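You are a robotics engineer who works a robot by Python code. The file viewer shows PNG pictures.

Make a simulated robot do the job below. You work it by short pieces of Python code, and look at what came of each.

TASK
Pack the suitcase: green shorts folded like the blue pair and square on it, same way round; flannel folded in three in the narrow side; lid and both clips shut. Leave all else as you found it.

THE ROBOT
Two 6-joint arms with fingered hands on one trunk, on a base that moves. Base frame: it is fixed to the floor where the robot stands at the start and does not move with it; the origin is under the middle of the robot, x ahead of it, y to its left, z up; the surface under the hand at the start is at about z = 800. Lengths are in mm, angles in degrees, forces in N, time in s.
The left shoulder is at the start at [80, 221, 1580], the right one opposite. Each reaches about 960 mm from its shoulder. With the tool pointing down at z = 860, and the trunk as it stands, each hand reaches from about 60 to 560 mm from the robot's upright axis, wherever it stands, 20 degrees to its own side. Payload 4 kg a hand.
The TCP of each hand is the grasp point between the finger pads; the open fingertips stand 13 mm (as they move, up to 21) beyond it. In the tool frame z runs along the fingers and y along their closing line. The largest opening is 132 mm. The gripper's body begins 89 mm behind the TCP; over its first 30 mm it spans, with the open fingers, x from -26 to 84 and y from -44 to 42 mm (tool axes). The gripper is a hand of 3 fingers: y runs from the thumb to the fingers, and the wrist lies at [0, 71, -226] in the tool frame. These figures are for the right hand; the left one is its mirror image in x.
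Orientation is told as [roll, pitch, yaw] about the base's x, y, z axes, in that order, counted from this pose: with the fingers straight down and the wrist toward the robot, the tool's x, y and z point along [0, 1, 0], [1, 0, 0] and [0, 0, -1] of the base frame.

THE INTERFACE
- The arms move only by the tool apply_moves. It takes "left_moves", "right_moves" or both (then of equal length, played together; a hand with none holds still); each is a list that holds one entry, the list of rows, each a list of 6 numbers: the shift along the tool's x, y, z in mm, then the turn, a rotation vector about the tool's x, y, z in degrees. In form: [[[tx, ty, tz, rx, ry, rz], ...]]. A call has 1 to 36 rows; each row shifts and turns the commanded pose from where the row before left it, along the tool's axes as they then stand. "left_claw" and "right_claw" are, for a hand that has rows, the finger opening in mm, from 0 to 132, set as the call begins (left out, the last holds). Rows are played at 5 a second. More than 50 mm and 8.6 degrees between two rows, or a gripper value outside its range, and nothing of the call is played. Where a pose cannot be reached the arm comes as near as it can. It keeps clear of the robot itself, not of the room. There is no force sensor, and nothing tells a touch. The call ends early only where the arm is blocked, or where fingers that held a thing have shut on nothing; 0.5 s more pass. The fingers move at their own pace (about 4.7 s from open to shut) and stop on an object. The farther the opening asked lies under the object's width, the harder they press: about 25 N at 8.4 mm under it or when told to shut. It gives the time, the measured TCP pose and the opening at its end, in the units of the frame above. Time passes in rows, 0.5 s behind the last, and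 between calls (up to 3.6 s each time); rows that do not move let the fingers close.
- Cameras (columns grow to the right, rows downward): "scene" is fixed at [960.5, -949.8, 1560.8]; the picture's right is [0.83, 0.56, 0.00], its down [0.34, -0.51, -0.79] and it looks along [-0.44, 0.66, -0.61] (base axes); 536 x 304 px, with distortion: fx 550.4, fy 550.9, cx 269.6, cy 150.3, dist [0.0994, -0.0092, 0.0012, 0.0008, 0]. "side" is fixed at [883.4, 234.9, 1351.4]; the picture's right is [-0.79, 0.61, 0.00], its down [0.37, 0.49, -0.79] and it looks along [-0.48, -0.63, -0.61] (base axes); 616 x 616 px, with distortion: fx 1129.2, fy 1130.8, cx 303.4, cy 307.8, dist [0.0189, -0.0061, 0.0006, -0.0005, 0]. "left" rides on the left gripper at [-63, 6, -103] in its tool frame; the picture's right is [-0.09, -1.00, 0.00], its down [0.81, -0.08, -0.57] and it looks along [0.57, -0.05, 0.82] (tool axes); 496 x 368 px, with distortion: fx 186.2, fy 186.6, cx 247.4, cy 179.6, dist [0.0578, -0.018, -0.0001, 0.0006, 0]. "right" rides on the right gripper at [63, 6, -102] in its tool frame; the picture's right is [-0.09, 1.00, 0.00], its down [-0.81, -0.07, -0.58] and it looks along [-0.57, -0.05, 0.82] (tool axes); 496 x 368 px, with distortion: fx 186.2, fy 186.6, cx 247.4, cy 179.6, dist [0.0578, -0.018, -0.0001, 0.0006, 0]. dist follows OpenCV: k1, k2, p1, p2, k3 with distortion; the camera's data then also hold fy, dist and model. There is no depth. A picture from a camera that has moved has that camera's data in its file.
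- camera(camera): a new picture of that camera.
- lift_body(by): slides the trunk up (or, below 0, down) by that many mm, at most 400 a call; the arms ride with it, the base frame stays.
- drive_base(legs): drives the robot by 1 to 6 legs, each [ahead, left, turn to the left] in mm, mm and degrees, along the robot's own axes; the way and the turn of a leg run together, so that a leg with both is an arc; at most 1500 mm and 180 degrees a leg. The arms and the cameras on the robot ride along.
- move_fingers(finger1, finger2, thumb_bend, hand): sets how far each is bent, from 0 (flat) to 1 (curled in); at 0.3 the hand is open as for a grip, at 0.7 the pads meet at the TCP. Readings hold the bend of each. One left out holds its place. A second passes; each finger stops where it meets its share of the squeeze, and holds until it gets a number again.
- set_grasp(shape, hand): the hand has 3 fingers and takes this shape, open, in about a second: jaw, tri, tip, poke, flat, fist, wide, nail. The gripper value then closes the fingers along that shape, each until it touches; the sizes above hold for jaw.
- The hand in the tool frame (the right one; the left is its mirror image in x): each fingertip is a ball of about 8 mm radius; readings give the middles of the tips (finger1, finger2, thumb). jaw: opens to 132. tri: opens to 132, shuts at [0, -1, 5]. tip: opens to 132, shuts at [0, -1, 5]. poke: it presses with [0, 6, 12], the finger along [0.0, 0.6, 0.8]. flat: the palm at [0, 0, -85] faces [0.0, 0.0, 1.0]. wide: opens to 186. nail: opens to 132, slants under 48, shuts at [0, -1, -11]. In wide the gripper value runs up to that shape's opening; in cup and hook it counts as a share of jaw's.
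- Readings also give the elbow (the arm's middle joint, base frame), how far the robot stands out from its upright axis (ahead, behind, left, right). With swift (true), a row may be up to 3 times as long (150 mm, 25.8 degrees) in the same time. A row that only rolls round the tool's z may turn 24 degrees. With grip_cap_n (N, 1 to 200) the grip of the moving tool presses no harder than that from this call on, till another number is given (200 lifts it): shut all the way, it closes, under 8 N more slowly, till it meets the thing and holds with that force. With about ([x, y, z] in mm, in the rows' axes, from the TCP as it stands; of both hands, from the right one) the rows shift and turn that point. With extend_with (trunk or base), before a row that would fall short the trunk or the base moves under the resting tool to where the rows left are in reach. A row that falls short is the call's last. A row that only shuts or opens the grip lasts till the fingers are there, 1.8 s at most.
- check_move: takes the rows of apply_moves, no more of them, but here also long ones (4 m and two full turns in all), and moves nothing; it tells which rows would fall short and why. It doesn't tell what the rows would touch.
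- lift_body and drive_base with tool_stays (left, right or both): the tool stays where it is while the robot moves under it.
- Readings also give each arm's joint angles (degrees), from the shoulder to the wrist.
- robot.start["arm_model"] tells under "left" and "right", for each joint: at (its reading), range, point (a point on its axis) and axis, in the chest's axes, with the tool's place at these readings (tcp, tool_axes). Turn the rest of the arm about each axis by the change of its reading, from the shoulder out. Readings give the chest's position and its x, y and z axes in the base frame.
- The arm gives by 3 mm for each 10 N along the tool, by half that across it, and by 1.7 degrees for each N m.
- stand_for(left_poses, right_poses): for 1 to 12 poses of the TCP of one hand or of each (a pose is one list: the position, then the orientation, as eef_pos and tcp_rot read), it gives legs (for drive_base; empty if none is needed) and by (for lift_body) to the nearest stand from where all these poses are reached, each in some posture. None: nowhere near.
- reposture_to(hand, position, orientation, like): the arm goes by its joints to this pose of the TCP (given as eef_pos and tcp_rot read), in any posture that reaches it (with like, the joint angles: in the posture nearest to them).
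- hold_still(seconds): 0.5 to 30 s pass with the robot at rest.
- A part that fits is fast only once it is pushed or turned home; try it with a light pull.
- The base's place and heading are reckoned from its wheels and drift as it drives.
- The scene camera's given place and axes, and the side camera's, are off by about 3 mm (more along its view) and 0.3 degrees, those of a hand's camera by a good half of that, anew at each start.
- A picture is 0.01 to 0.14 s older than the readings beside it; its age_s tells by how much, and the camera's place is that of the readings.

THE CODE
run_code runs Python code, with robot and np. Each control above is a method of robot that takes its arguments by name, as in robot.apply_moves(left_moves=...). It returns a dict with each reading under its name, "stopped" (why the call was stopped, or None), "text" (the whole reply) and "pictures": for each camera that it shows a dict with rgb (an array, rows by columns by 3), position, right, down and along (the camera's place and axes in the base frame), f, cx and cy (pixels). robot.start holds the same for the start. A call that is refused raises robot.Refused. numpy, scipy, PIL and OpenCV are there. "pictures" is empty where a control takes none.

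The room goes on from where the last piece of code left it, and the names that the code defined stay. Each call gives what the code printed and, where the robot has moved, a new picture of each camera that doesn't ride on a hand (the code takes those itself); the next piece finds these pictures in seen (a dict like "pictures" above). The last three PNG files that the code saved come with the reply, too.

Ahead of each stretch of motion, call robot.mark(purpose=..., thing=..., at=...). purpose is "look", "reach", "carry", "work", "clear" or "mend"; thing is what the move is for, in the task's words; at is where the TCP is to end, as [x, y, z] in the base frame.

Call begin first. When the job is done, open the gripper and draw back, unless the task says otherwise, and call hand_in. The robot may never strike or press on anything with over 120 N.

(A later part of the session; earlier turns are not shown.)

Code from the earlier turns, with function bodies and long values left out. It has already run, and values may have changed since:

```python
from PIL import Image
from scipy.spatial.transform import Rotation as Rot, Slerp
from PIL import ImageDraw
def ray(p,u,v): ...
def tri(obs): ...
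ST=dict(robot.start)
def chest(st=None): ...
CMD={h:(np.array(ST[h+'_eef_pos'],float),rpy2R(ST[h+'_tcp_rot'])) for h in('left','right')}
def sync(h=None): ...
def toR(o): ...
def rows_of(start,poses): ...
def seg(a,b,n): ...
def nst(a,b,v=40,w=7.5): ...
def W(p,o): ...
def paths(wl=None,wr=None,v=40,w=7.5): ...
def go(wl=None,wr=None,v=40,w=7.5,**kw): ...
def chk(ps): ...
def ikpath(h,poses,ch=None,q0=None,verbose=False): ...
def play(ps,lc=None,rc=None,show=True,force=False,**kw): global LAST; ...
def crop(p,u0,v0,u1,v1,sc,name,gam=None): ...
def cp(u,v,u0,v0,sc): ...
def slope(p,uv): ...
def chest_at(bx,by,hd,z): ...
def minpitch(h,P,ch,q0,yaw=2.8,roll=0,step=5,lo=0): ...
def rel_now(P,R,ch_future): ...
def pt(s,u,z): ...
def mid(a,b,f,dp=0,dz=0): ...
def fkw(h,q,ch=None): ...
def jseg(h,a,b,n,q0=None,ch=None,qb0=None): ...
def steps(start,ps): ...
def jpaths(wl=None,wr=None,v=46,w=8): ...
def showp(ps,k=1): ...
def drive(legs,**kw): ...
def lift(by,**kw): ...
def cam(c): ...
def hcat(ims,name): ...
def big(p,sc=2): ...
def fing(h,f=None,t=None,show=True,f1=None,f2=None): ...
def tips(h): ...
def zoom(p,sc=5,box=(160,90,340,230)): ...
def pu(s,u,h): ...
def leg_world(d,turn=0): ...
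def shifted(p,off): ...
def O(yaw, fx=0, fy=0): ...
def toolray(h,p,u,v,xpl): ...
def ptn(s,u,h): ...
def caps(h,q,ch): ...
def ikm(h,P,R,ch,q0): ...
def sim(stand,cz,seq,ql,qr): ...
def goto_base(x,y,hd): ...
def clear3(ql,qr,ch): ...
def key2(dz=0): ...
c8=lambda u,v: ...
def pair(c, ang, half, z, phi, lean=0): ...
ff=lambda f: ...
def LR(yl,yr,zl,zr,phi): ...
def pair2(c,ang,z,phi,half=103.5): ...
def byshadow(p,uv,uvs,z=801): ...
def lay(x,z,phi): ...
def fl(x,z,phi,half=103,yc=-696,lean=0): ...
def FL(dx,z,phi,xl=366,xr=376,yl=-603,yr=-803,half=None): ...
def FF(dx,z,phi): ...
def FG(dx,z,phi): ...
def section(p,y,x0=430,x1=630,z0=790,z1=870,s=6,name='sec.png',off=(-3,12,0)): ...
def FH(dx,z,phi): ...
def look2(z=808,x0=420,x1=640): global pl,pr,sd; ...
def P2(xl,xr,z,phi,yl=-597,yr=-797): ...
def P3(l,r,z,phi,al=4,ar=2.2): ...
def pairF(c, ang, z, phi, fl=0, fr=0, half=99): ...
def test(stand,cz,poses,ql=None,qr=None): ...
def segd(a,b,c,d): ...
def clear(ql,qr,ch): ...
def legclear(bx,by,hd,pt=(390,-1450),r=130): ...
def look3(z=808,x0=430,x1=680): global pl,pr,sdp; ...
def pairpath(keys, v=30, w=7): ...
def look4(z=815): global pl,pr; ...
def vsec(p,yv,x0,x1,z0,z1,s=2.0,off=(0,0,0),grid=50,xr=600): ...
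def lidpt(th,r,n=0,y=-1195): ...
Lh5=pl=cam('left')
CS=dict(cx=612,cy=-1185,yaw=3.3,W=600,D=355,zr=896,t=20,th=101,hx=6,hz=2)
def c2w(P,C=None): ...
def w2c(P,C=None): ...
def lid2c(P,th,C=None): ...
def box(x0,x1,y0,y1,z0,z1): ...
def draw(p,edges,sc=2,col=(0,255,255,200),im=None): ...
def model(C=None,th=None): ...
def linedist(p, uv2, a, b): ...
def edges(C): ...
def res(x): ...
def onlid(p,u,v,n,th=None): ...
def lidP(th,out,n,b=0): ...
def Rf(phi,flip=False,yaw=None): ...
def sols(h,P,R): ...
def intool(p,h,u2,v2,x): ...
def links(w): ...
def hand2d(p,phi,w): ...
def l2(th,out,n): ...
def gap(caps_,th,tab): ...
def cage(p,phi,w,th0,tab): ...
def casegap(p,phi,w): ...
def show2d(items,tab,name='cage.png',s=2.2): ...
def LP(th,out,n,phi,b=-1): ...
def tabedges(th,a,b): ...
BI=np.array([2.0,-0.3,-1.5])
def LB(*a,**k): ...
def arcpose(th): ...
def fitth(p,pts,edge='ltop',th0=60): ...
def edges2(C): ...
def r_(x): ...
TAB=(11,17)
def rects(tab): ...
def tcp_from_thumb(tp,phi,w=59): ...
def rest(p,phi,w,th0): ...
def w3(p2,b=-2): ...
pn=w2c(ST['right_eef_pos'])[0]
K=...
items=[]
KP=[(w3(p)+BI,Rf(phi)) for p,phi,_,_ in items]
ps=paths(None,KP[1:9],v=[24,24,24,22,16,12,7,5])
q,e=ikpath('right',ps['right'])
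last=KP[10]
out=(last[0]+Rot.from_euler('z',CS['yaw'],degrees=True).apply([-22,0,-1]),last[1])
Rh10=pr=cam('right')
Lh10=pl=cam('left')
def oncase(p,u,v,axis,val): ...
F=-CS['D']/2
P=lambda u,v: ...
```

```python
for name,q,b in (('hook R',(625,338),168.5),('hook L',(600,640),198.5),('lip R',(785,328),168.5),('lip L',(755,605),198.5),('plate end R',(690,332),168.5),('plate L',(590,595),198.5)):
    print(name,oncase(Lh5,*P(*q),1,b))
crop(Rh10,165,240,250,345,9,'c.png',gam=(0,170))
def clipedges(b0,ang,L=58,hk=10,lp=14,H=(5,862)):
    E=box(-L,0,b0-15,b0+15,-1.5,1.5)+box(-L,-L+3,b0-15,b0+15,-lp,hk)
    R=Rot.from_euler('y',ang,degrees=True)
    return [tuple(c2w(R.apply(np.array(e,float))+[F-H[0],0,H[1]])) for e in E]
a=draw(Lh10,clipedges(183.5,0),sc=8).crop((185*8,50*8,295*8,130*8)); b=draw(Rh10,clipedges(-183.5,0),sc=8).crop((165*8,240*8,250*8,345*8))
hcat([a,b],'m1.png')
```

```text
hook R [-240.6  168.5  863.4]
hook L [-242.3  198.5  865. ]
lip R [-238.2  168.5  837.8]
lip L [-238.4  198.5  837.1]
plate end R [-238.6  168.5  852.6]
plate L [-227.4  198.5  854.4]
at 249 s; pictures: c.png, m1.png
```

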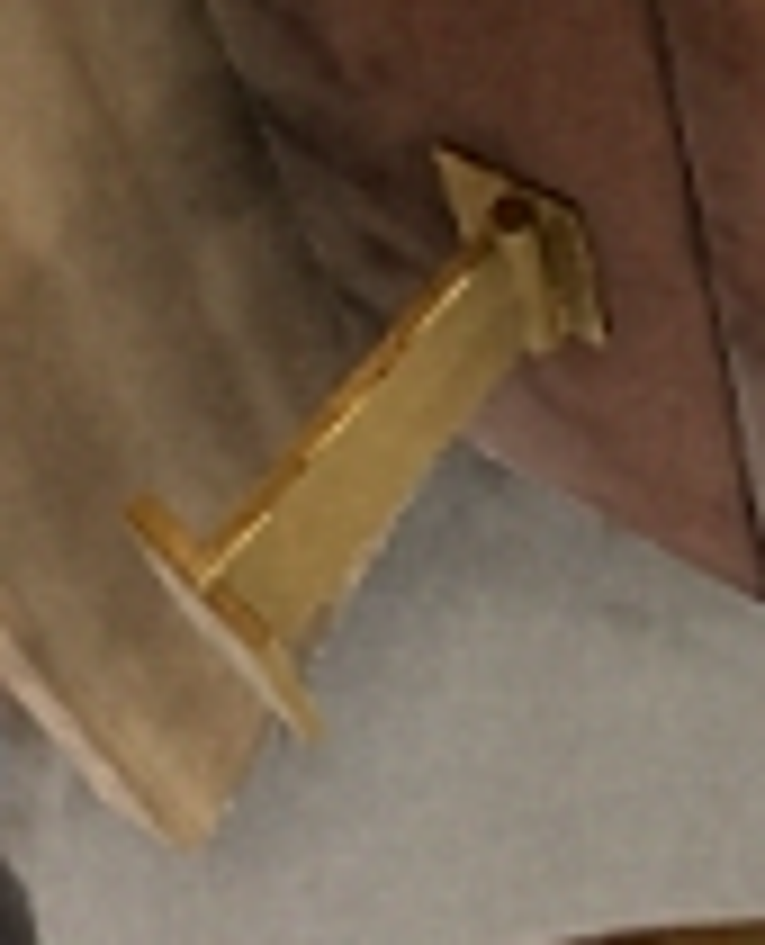

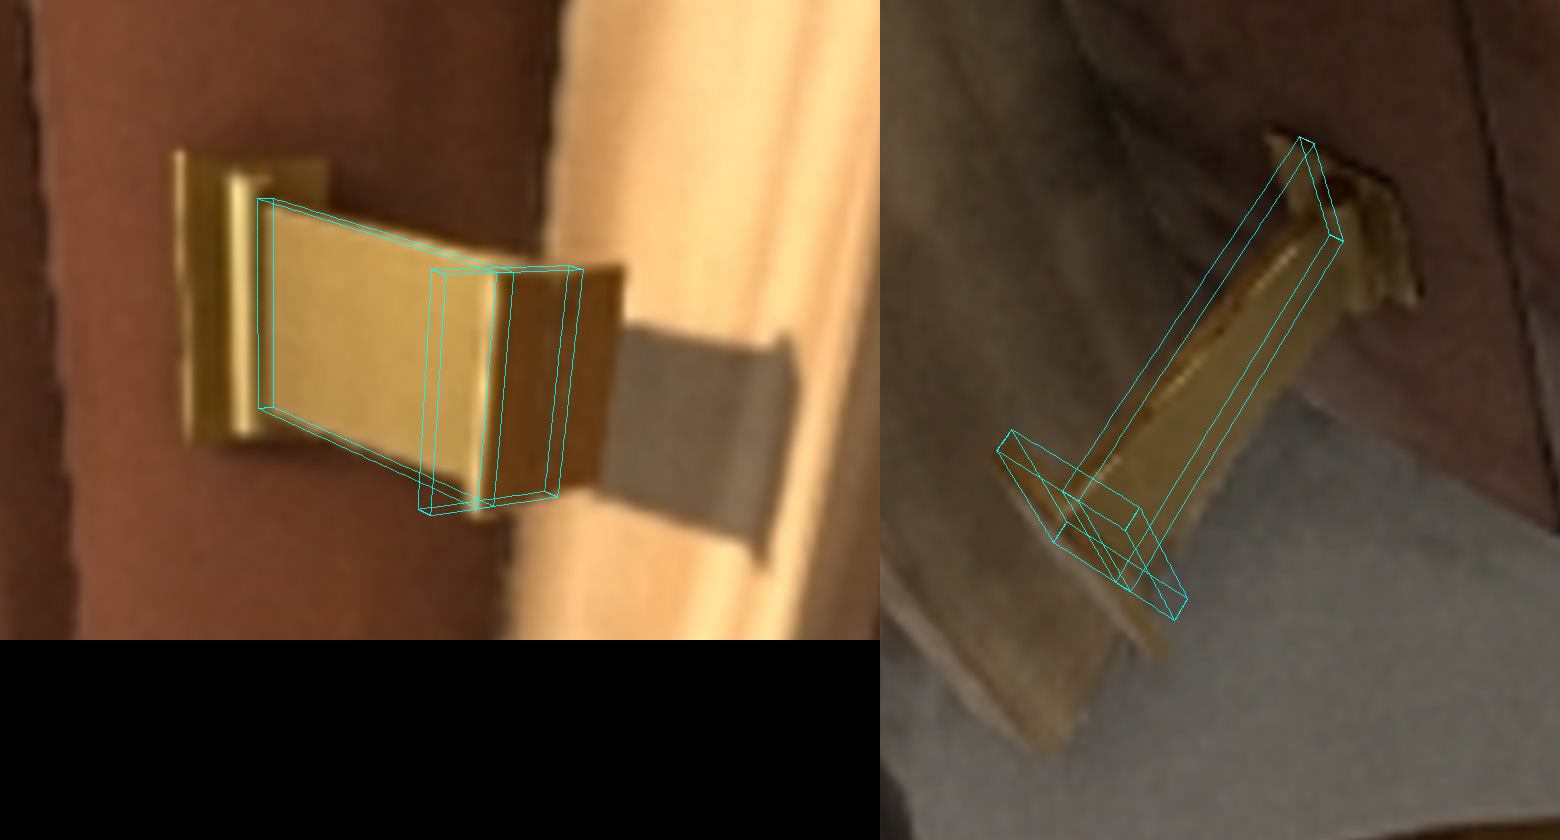

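```python
P2_=lambda u,v:cp(u,v,165,240,9)
print('right mount',[oncase(Rh10,*P2_(*q),0,F-1) for q in((436,148),(582,207),(608,342))],'barrel',oncase(Rh10,*P2_(512,213),0,F-4.5))
HC=np.array([F-5,862.])
def cl2(al,s,v): a=np.radians(al); return HC+s*np.array([-np.cos(a),np.sin(a)])+v*np.array([np.sin(a),np.cos(a)])
CR_=[(0,58,-1.5,1.5),(55.5,58.5,-14,13)]
def cgap(caps_,al):
    a=np.radians(al); u=np.array([-np.cos(a),np.sin(a)]); vv=np.array([np.sin(a),np.cos(a)]); best=1e9
    for p,q,r in caps_:
        Pp=p+(q-p)*np.linspace(0,1,24)[:,None]; s=(Pp-HC)@u; v=(Pp-HC)@vv
        for s0,s1,v0,v1 in CR_: best=min(best,np.hypot(np.maximum(np.maximum(s0-s,s-s1),0),np.maximum(np.maximum(v0-v,v-v1),0)).min()-r)
    return best
def bgap(caps_,x0,x1,z0,z1):
    return min(np.hypot(np.maximum(np.maximum(x0-Pp[:,0],Pp[:,0]-x1),0),np.maximum(np.maximum(z0-Pp[:,1],Pp[:,1]-z1),0)).min()-r for p,q,r in caps_ for Pp in [p+(q-p)*np.linspace(0,1,24)[:,None]])
WC=50
def circ(a,r=44): return HC+r*np.array([-np.cos(np.radians(a)),np.sin(np.radians(a))])
TK=[(np.array([F-84,824.]),68),(np.array([F-58,824.]),68),(np.array([F-47,827.]),68)]+[(circ(a,r),ph) for a,r,ph in((-22,46,68),(0,45,68),(20,44,68),(40,44,68),(55,44,68),(66,44,68),(77,44,68))]
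al=-10; its=[]
for tp,ph in TK:
    p=tcp_from_thumb(tp,ph,WC); H=hand2d(p,ph,WC)
    while cgap(H['t'],al)<0 and al<100: al+=.25
    its.append((p,ph,al))
    print(tp.round(),p.round(),'clip',al,'thumb',round(cgap(H['t'],al),1),'fing-clip',round(cgap(H['f'],al),1),'case',round(bgap(H['f']+H['t'],F,0,801,918),1),'table',round(bgap(H['f']+H['t'],F-85,0,770,801),1))
ims=[]
for p,ph,al in its[:2]+its[3:9:2]+its[-3:]:
    im=Image.new('RGB',(440,440),'white'); d=ImageDraw.Draw(im); s=2; X=lambda q:tuple(((np.array(q)-[F-70,890])*[1,-1]*s+[240,220]).tolist())
    d.rectangle([X((F,918)),X((F+60,801))],fill='brown'); d.rectangle([X((F-85,801)),X((F+60,775))],fill='tan')
    for s0,s1,v0,v1 in CR_: d.polygon([X(cl2(al,*q)) for q in((s0,v0),(s1,v0),(s1,v1),(s0,v1))],fill='goldenrod')
    H=hand2d(p,ph,WC)
    for a,b,r in H['f']+H['t']:
        for t in np.linspace(0,1,25):
            c=np.array(X(a+(b-a)*t)); d.ellipse([*(c-r*s),*(c+r*s)],fill=(60,80,140))
    ims.append(im)
o=Image.new('RGB',(1760,880),'white')
for i,im in enumerate(ims): o.paste(im,(440*(i%4),440*(i//4)))
o.save('cage.png')
```

```text
right mount [array([-178.5, -180.5,  848. ]), array([-178.5, -178.2,  875.9]), array([-178.5, -218.5,  874.1])] barrel [-182.  -182.1  864.7]
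[-262.  824.] [-253.  857.] clip -10 thumb 19.4 fing-clip 12.9 case 50.6 table 14.6
[-236.  824.] [-227.  857.] clip -10 thumb 5.9 fing-clip 18.8 case 24.6 table 11.3
[-225.  827.] [-216.  860.] clip -10 thumb 3.4 fing-clip 19.8 case 13.6 table 14.3
[-225.  845.] [-217.  878.] clip 4.5 thumb 0.0 fing-clip 33.6 case 14.3 table 32.1
[-228.  862.] [-219.  895.] clip 22.0 thumb 0.1 fing-clip 31.3 case 17.3 table 49.3
[-224.  877.] [-216.  910.] clip 37.75 thumb 0.1 fing-clip 29.8 case 21.7 table 64.4
[-216.  890.] [-208.  923.] clip 53.25 thumb 0.0 fing-clip 30.9 case 28.7 table 77.6
[-208.  898.] [-200.  931.] clip 68.0 thumb 0.1 fing-clip 31.9 case 21.9 table 85.2
[-200.  902.] [-192.  935.] clip 79.0 thumb 0.1 fing-clip 34.5 case 14.6 table 89.3
[-192.  905.] [-184.  938.] clip 90.0 thumb 0.1 fing-clip 38.2 case 6.6 table 92.0
at 249 s; pictures: cage.png
```

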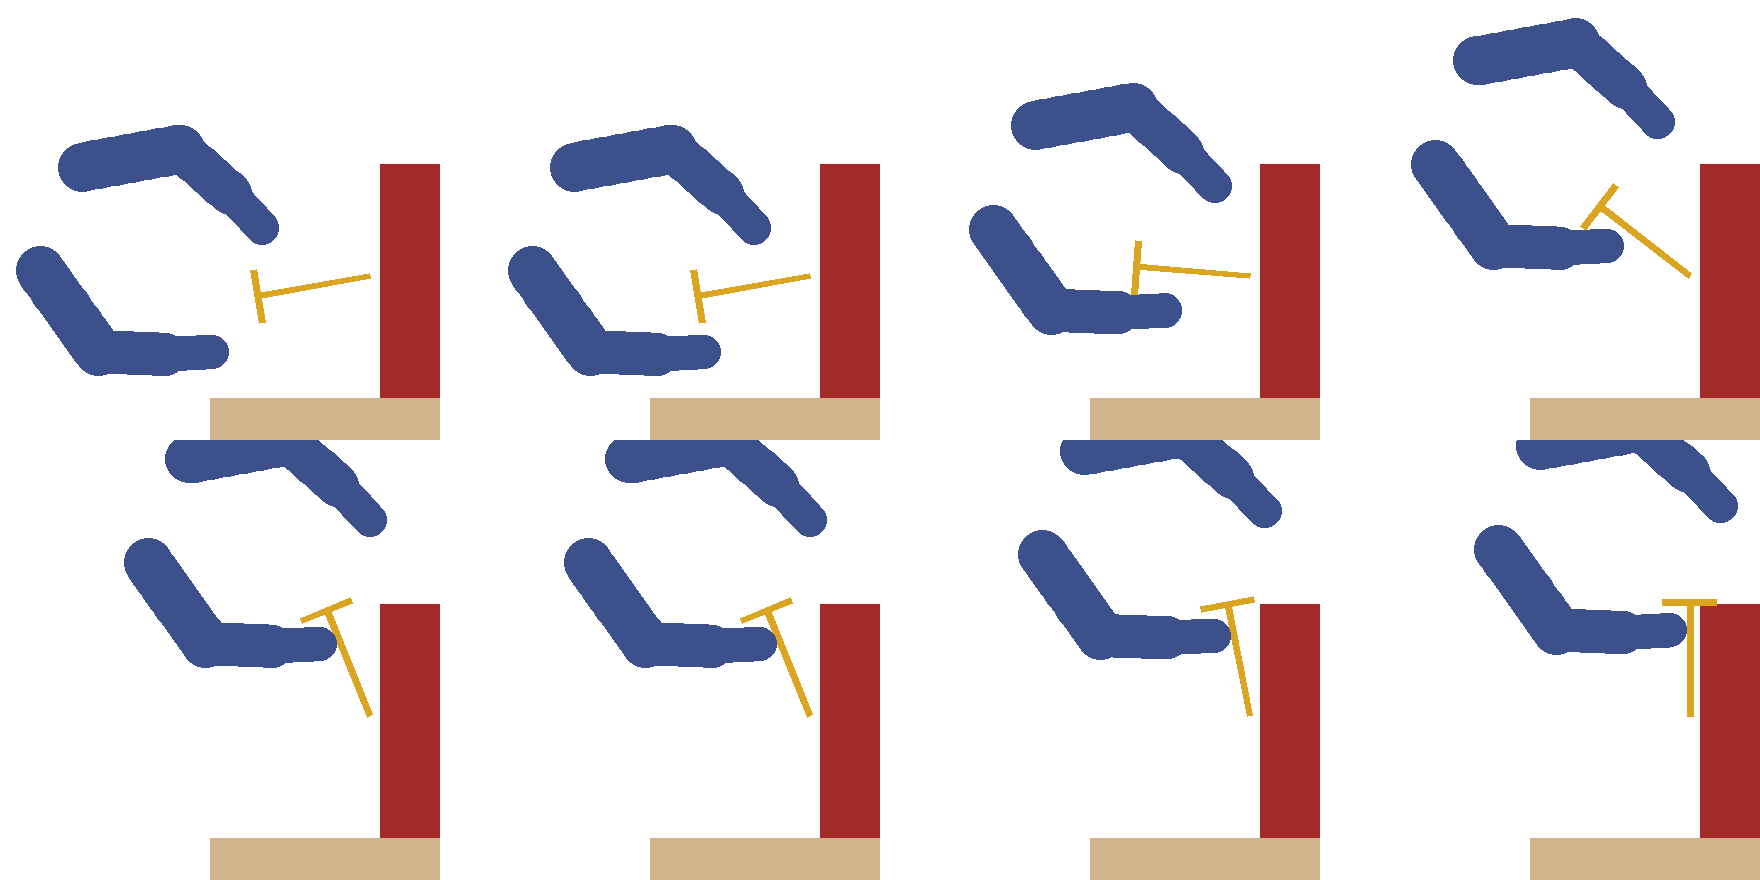

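```python
BL=np.array([2.0,0.7,-0.3])
def TP(tp,ph,b,bias,w=WC): return (w3(tcp_from_thumb(tp,ph,w),b)+bias,Rf(ph))
def PR(x,b,z,ph,bias,yaw=None): return (c2w([x,b,z])[0]+bias,Rf(ph,yaw=yaw))
bL,bR=183.5,-198.5
wl=[(CMD['left'][0]*0.7+TP(*TK[0],bL,BL)[0]*0.3+[-8,0,-6],Rf(56)),TP(TK[0][0]+[-22,4],66,bL,BL),TP(*TK[0],bL,BL),TP(TK[0][0]+[6,0],68,bL,BL)]
wr=[PR(-202,8,978,55,BI),PR(-110,70,972,28,BI),PR(-58,95,940,15,BI),PR(-56,95,925,15,BI)]
ps=paths(wl,wr,v=[24,30,22,5],w=7)
ql=ikpath('left',ps['left']); qr=ikpath('right',ps['right'])
print(len(ps['left']),ql[1].max(),qr[1].max(),[clear(a,b,chest())[0] for a,b in zip(ql[0],qr[0])]); print(ql[0][::3].round(),qr[0][-1].round())
sw=[TP(tp,ph,bL,BL) for tp,ph in TK]; q2=ikpath('left',sw,q0=ql[0][-1]); print(q2[0].round(),[clear(a,qr[0][-1],chest()) for a in q2[0]])
chk(ps)
```

```text
14 2.8908016589954263e-09 1.4830831103488308e-08 [61, 72, 91, 104, 117, 136, 141, 144, 146, 148, 145, 143, 140, 138]
[[-63. -42.   0. 111. -12. -64.  69.]
 [-65. -38.   0. 100. -20. -57.  76.]
 [-61. -31.   0.  86. -32. -47.  83.]
 [-54. -29.   0.  83. -34. -43.  78.]
 [-52. -28.   0.  83. -34. -42.  76.]] [ -31.   27.    0.   51.   12. -100.   29.]
[[-54. -29.   0.  83. -34. -43.  78.]
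 [-44. -27.   0.  82. -32. -39.  67.]
 [-41. -26.   0.  82. -30. -39.  63.]
 [-41. -28.   0.  87. -28. -41.  61.]
 [-42. -30.   0.  91. -27. -44.  60.]
 [-41. -31.   0.  95. -26. -46.  57.]
 [-39. -31.   0.  98. -24. -47.  53.]
 [-36. -31.   0.  99. -23. -48.  50.]
 [-35. -30.   0.  99. -22. -48.  47.]
 [-33. -29.   0. 100. -21. -48.  45.]] [(142, 'f2', 't'), (124, 'f2', 't'), (115, 'f2', 't'), (108, 'f2', 't'), (103, 'f2', 't'), (96, 'f2', 't'), (89, 'f2', 't'), (82, 'f2', 't'), (77, 'f2', 't'), (73, 'f2', 't')]
every row is in reach
left fingertips at the last pose, as now bent (base frame): [[370.0, -1023.0, 878.0], [368.0, -999.0, 878.0], [350.0, -1012.0, 833.0]]
right fingertips at the last pose, as now bent (base frame): [[590.0, -1075.0, 929.0], [591.0, -1099.0, 929.0], [516.0, -1091.0, 910.0]]
at 249 s; pictures: scene, side
```

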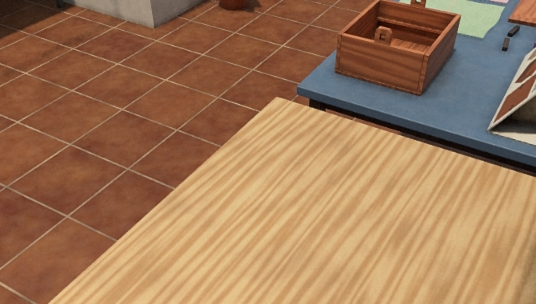

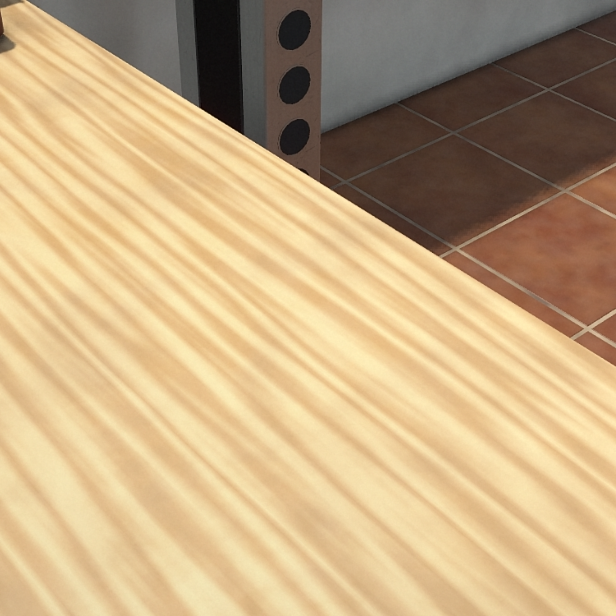

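```python
robot.mark(purpose='reach',thing='left clip',at=wl[-1][0].round().tolist())
play(ps,lc=WC,rc=0)
for h in ('left','right'): tips(h)
Lc1=pl=cam('left'); pr=cam('right')
hcat([draw(pl,model(th=0)+clipedges(bL,-10,hk=13)),draw(pr,model(th=0))],'m1.png')
```

```text
TEXT ["left joints allow a turn about the tool's z of: [240.0, -30.0]", "right joints allow a turn about the tool's z of: [140.0, -210.0]"]
t 252.7 stopped None base [30.8, -1162.9, 2.3] chest [35.1, -1161.9, 1584.2]
  left [356.0, -1011.9, 857.1] [0.1, -67.8, 3.5] w 49.2 q [-53.3, -28.8, 0.0, 83.4, -34.1, -42.9, 77.6] dcmd [-1.1 -0.9  0.6]
  right [554.3, -1089.3, 929.5] [-0.1, -15.5, 3.4] w 0.0 q [-31.2, 25.5, 0.0, 54.6, 12.2, -101.4, 30.4] dcmd [ 1.  -0.3  6. ]
left t 252.7 bend [0.55, 0.55, 0.55] w 49.2 tool [[-11.2, 32.8, 5.1], [11.7, 32.7, 5.0], [0.1, -34.5, 4.0]] world [[373.8, -1022.0, 885.5], [372.2, -999.2, 885.5], [346.7, -1012.4, 823.6]] dcmd [-1.1 -0.9  0.6]
right t 252.7 bend [0.73, 0.73, 0.74] w 0.0 tool [[11.7, 1.7, 3.1], [-12.4, 0.7, 3.6], [-0.2, 0.3, 0.4]] world [[556.1, -1077.5, 926.9], [556.7, -1101.6, 926.2], [554.7, -1089.5, 929.2]] dcmd [ 1.  -0.3  6. ]
at 253 s; pictures: scene, side, m1.png
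```

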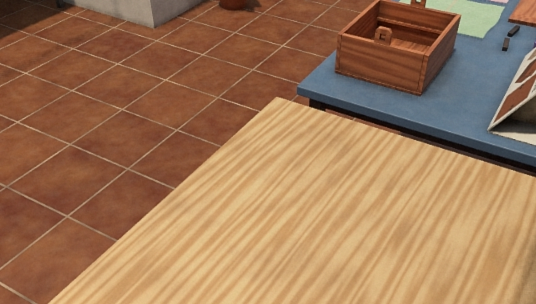

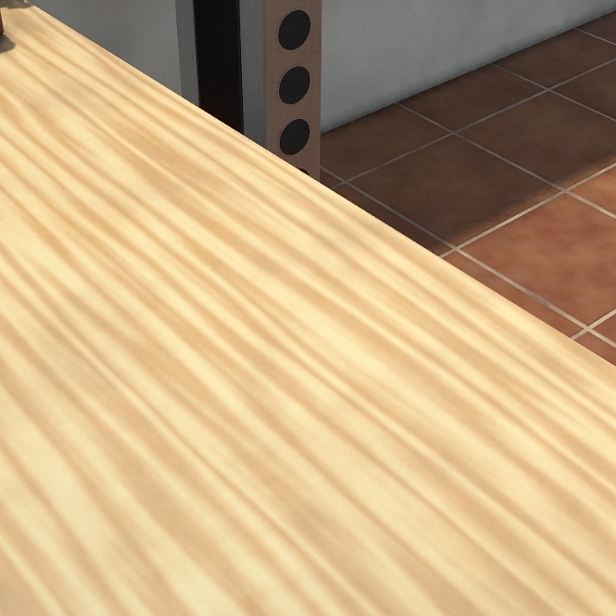

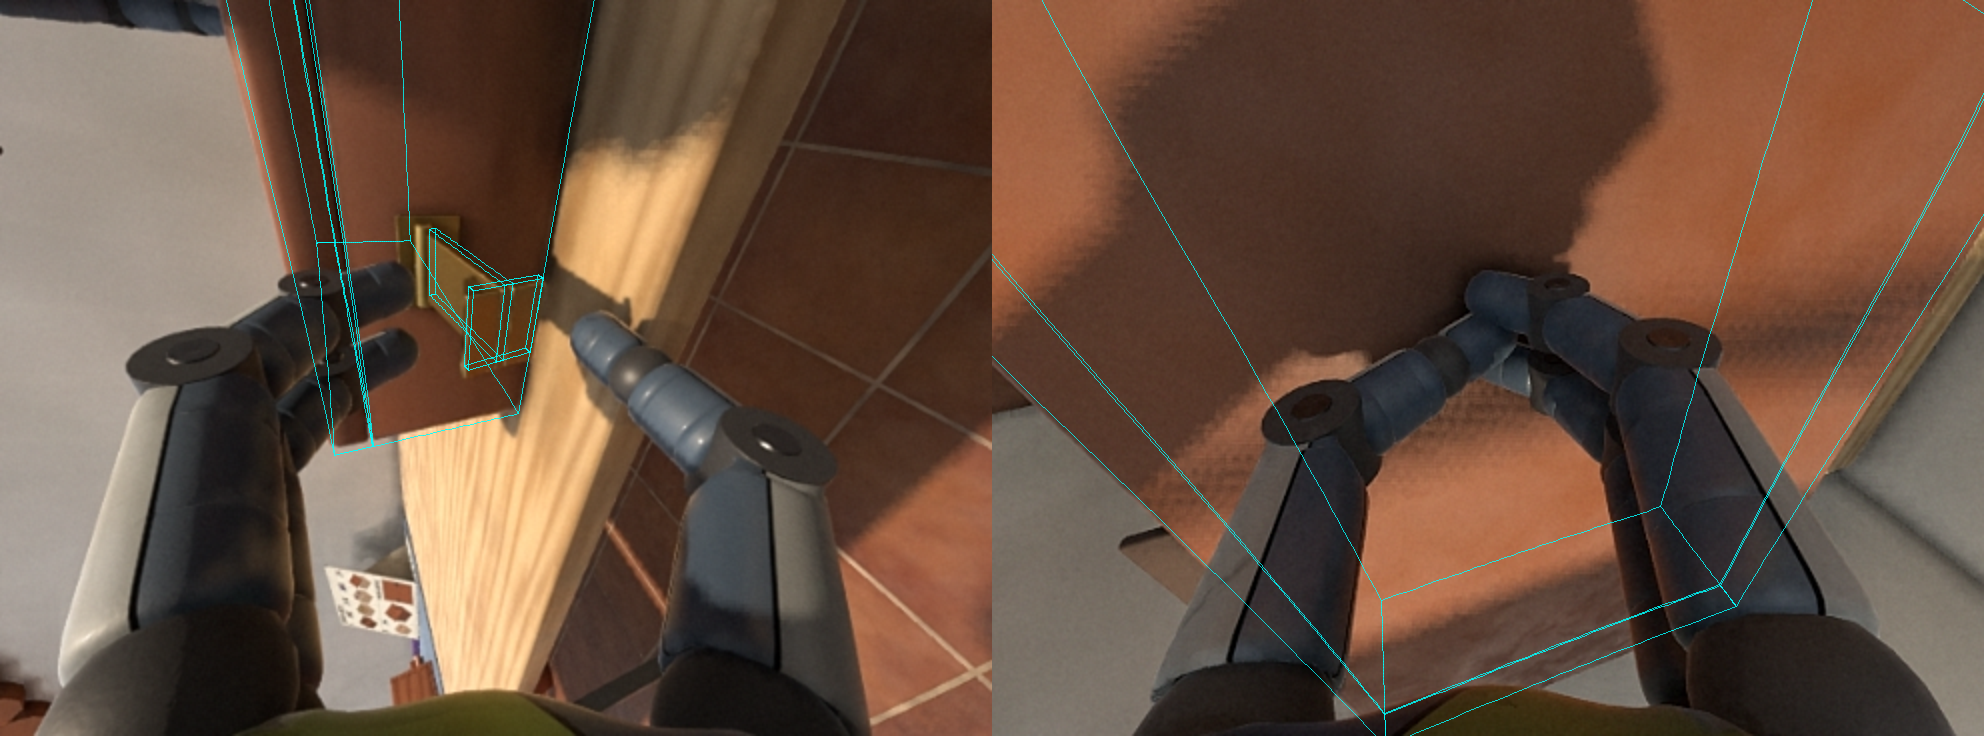

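```python
BL=np.array([1.2,0.9,-0.5])
def stroke(b,bias,over=2):
    T=TK[1:]+[(TK[-1][0]+[over,0],68)]
    return [TP(tp,ph,b,bias) for tp,ph in T]
robot.mark(purpose='work',thing='left clip',at=stroke(bL,BL)[-1][0].round().tolist())
play(paths(stroke(bL,BL),None,v=[11,12,10,10,9,9,7,4.5,3,2]))
for h in ('left','right'): tips(h)
Lc2=pl=cam('left'); pr=cam('right')
draw(pl,model(th=0)+clipedges(bL,90,hk=13),sc=3).save('m1.png'); big(pl,3).save('l.png')
```

```text
TEXT ["left joints allow a turn about the tool's z of: [210.0, -120.0]"]
t 257.1 stopped None base [30.6, -1162.9, 2.4] chest [31.7, -1162.4, 1584.1]
  left [413.7, -1007.6, 937.8] [-0.3, -67.3, 3.9] w 52.4 q [-34.0, -30.3, 0.0, 100.6, -20.3, -49.3, 45.8] dcmd [-7.5 -0.6  0.6]
  right [551.7, -1089.5, 929.7] [-0.1, -15.6, 3.4] w 0.0 q [-31.2, 25.5, 0.0, 54.6, 12.3, -101.3, 30.4] dcmd [-1.6 -0.5  6.2]
left t 257.1 bend [0.55, 0.55, 0.53] w 52.4 tool [[-11.2, 32.8, 5.1], [11.7, 32.7, 5.0], [0.2, -36.0, 4.2]] world [[431.7, -1017.6, 966.1], [430.2, -994.8, 966.0], [403.7, -1008.1, 903.0]] dcmd [-7.5 -0.6  0.6]
right t 257.1 bend [0.72, 0.72, 0.76] w 0.0 tool [[12.5, 3.5, 3.9], [-11.5, 3.2, 4.3], [0.1, -2.6, 0.0]] world [[555.4, -1076.8, 926.9], [556.6, -1100.7, 926.4], [549.2, -1089.5, 929.0]] dcmd [-1.6 -0.5  6.2]
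at 257 s; pictures: scene, side, m1.png, l.png
```

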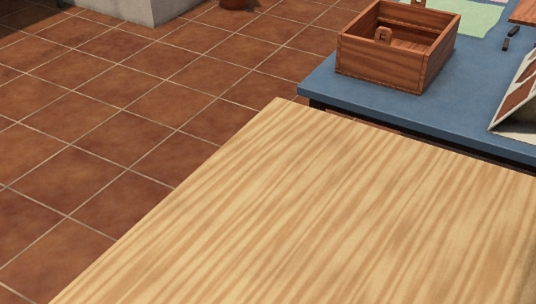

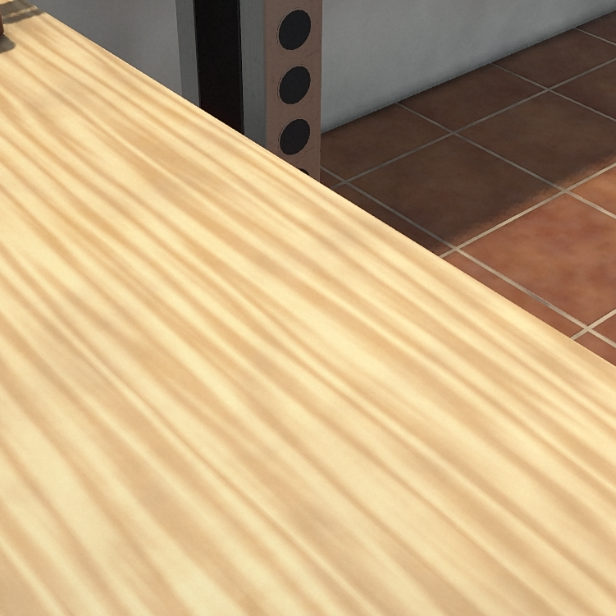

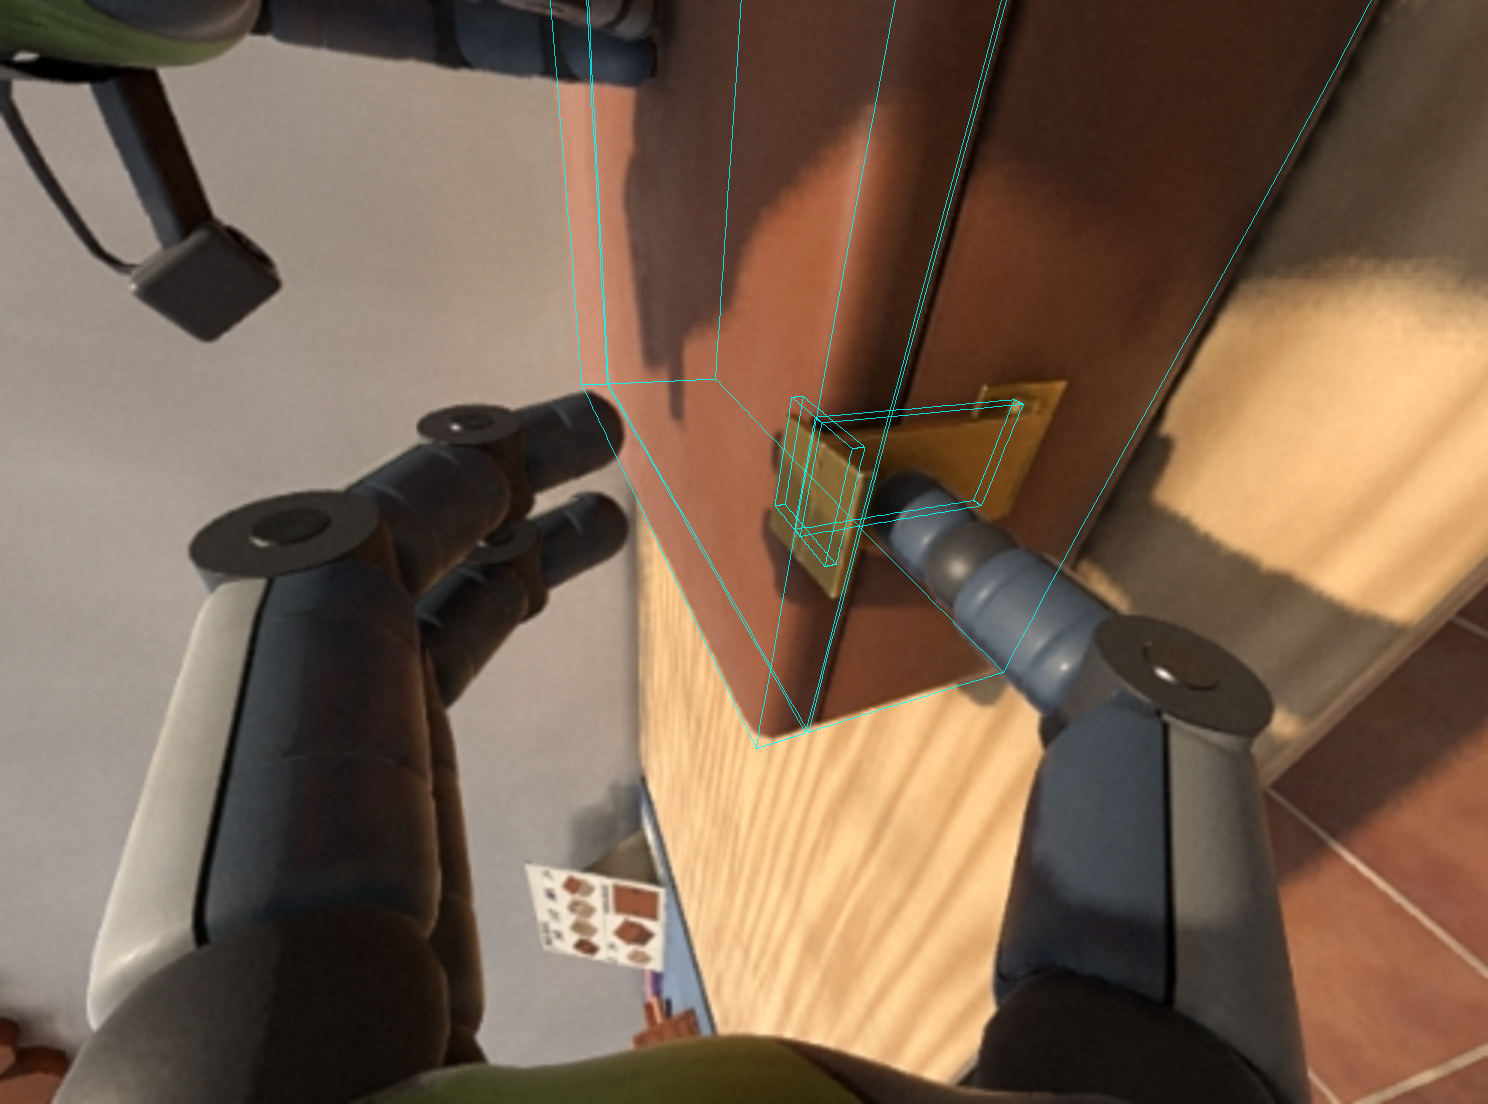

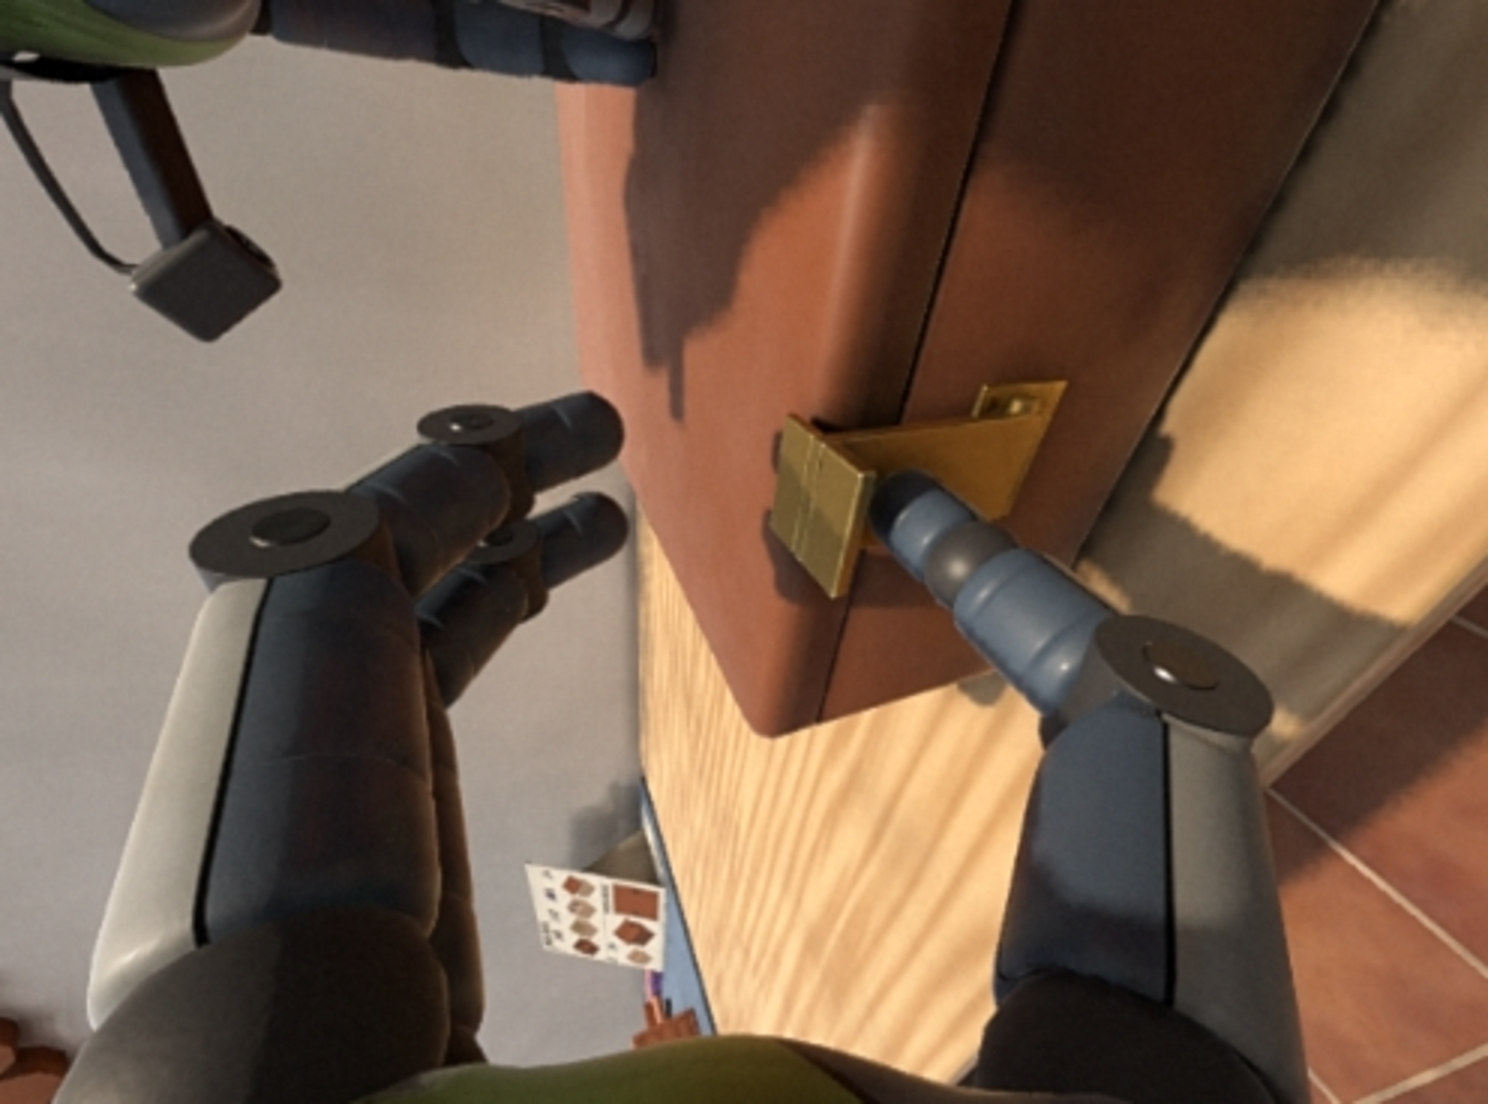

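```python
crop(Lc2,245,115,365,210,12,'c.png',gam=(0,200))
P3_=lambda u,v:cp(u,v,0,0,3)
for name,q,b in (('plate bot',(1035,418),168.5),('plate mid',(930,427),168.5),('plate top',(832,436),168.5),('head in R',(792,414),168.5),('head out R',(868,472),168.5),('head out L',(836,597),198.5),('head in L',(770,522),198.5)):
    print(name,oncase(Lc2,*P3_(*q),1,b)-[F,0,0])
print('mount',[oncase(Lc2,*P3_(*q),0,F-1) for q in((986,385),(1067,380))])
```

```text
plate bot [-14.29141693 168.5        866.1       ]
plate mid [-13.29141693 168.5        896.3       ]
plate top [-12.89141693 168.5        921.2       ]
head in R [ -0.99141693 168.5        924.5       ]
head out R [-28.29141693 168.5        922.3       ]
head out L [-29.09141693 198.5        923.        ]
head in L [  1.20858307 198.5        924.7       ]
mount [array([-178.5,  165.1,  870.6]), array([-178.5,  165.4,  842.8])]
at 257 s; pictures: c.png
```

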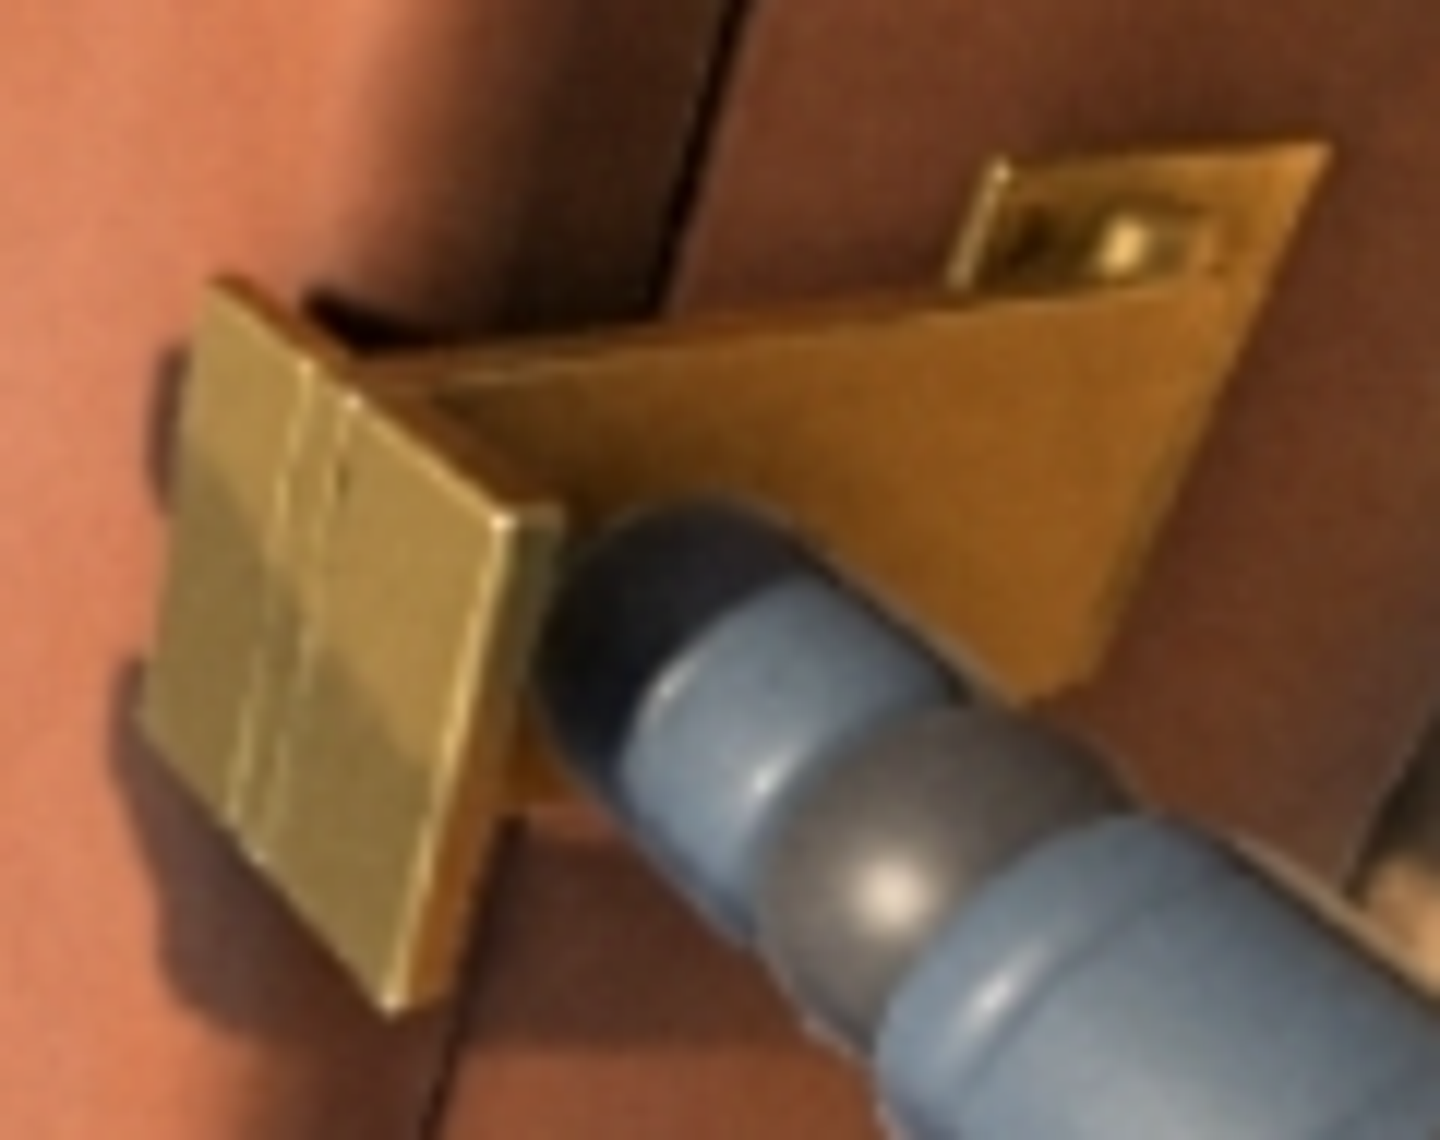

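```python
a=crop(Lc1,185,95,285,200,10,'c1.png',gam=(0,200))
Q=lambda u,v:cp(u,v,245,115,12)
X,e=tri([(Lh5,*P(222,180)),(Lc2,*Q(998,162))]); print('top R',w2c(X).round(1),e)
X,e=tri([(Lh5,*P(412,190)),(Lc2,*Q(1335,143))]); print('bot R',w2c(X).round(1),e)
for b in (162.7,):
    print('mount edge',[oncase(Lc2,*Q(*q),1,b)-[F,0,0] for q in((998,162),(1335,143))])
for name,q,b in (('plate bot',(1170,288),168.3),('plate mid',(800,330),168.3),('plate top',(420,385),168.3),('head in R',(215,280),168.3),('head out R',(503,520),168.3),('head out L',(392,1005),198.3),('head in L',(140,715),198.3)):
    print(name,oncase(Lc2,*Q(*q),1,b)-[F,0,0])
```

```text
top R [[-185.7  161.9  879.1]] [0.1, 0.1]
bot R [[-186.5  162.1  853.3]] [0.0, 0.0]
mount edge [array([ -6.49141693, 162.7       , 877.3       ]), array([ -7.49141693, 162.7       , 851.2       ])]
plate bot [-13.59141693 168.3        868.        ]
plate mid [-13.99141693 168.3        895.6       ]
plate top [-15.69141693 168.3        921.        ]
head in R [ -1.59141693 168.3        925.7       ]
head out R [-29.19141693 168.3        924.6       ]
head out L [-28.79141693 198.3        923.7       ]
head in L [4.08583073e-01 1.98300000e+02 9.25200000e+02]
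at 257 s; pictures: c1.png
```

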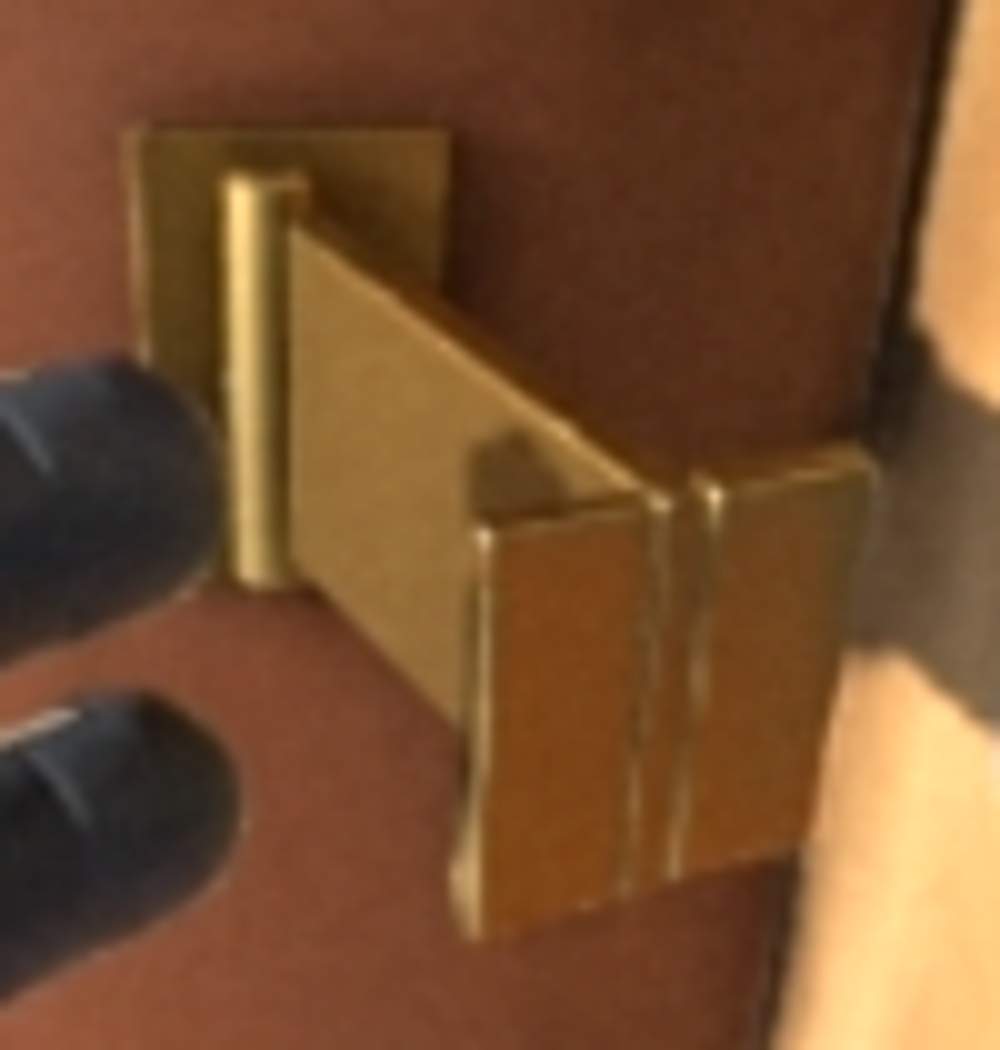

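```python
ex=Rot.from_euler('z',CS['yaw'],degrees=True).apply([1,0,0])
L=CMD['left']; R_=CMD['right']
wl=[(L[0]+ex*1,L[1]),(L[0]+ex*6,L[1])]; wr=[(R_[0]+[0,0,-4],R_[1]),(R_[0]+[0,0,-4],R_[1])]
play(paths(wl,wr,v=[3,2]))
for h in ('left','right'): tips(h)
Lc3=pl=cam('left')
a=crop(Lc2,235,105,375,220,7,'a.png',gam=(0,200)); b=crop(Lc3,235,105,375,220,7,'b.png',gam=(0,200)); hcat([a,b],'ab.png')
crop(Lc3,245,115,365,210,12,'c.png',gam=(0,200))
```

```text
TEXT ["left joints allow a turn about the tool's z of: [210.0, -120.0]", "right joints allow a turn about the tool's z of: [140.0, -210.0]"]
t 258.7 stopped None base [30.7, -1162.9, 2.4] chest [30.3, -1162.6, 1584.1]
  left [415.0, -1007.0, 936.7] [-0.1, -66.5, 3.7] w 51.3 q [-33.0, -29.9, 0.0, 100.6, -19.1, -50.0, 44.0] dcmd [-12.2  -0.4  -0.5]
  right [553.5, -1089.1, 929.1] [0.0, -16.0, 3.3] w 0.0 q [-31.2, 25.8, 0.0, 53.9, 12.1, -100.6, 30.2] dcmd [ 0.2 -0.1  9.6]
left t 258.7 bend [0.55, 0.55, 0.54] w 51.3 tool [[-11.2, 32.8, 5.1], [11.7, 32.7, 5.0], [0.1, -35.6, 4.6]] world [[433.4, -1017.0, 964.8], [431.9, -994.2, 964.7], [405.0, -1007.6, 902.2]] dcmd [-12.2  -0.4  -0.5]
right t 258.7 bend [0.72, 0.72, 0.76] w 0.0 tool [[12.4, 2.2, 3.5], [-12.0, 2.9, 3.3], [0.5, 0.6, -0.9]] world [[555.9, -1076.5, 926.3], [557.9, -1100.9, 926.7], [553.8, -1088.6, 930.1]] dcmd [ 0.2 -0.1  9.6]
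at 259 s; pictures: scene, side, b.png, ab.png, c.png
```

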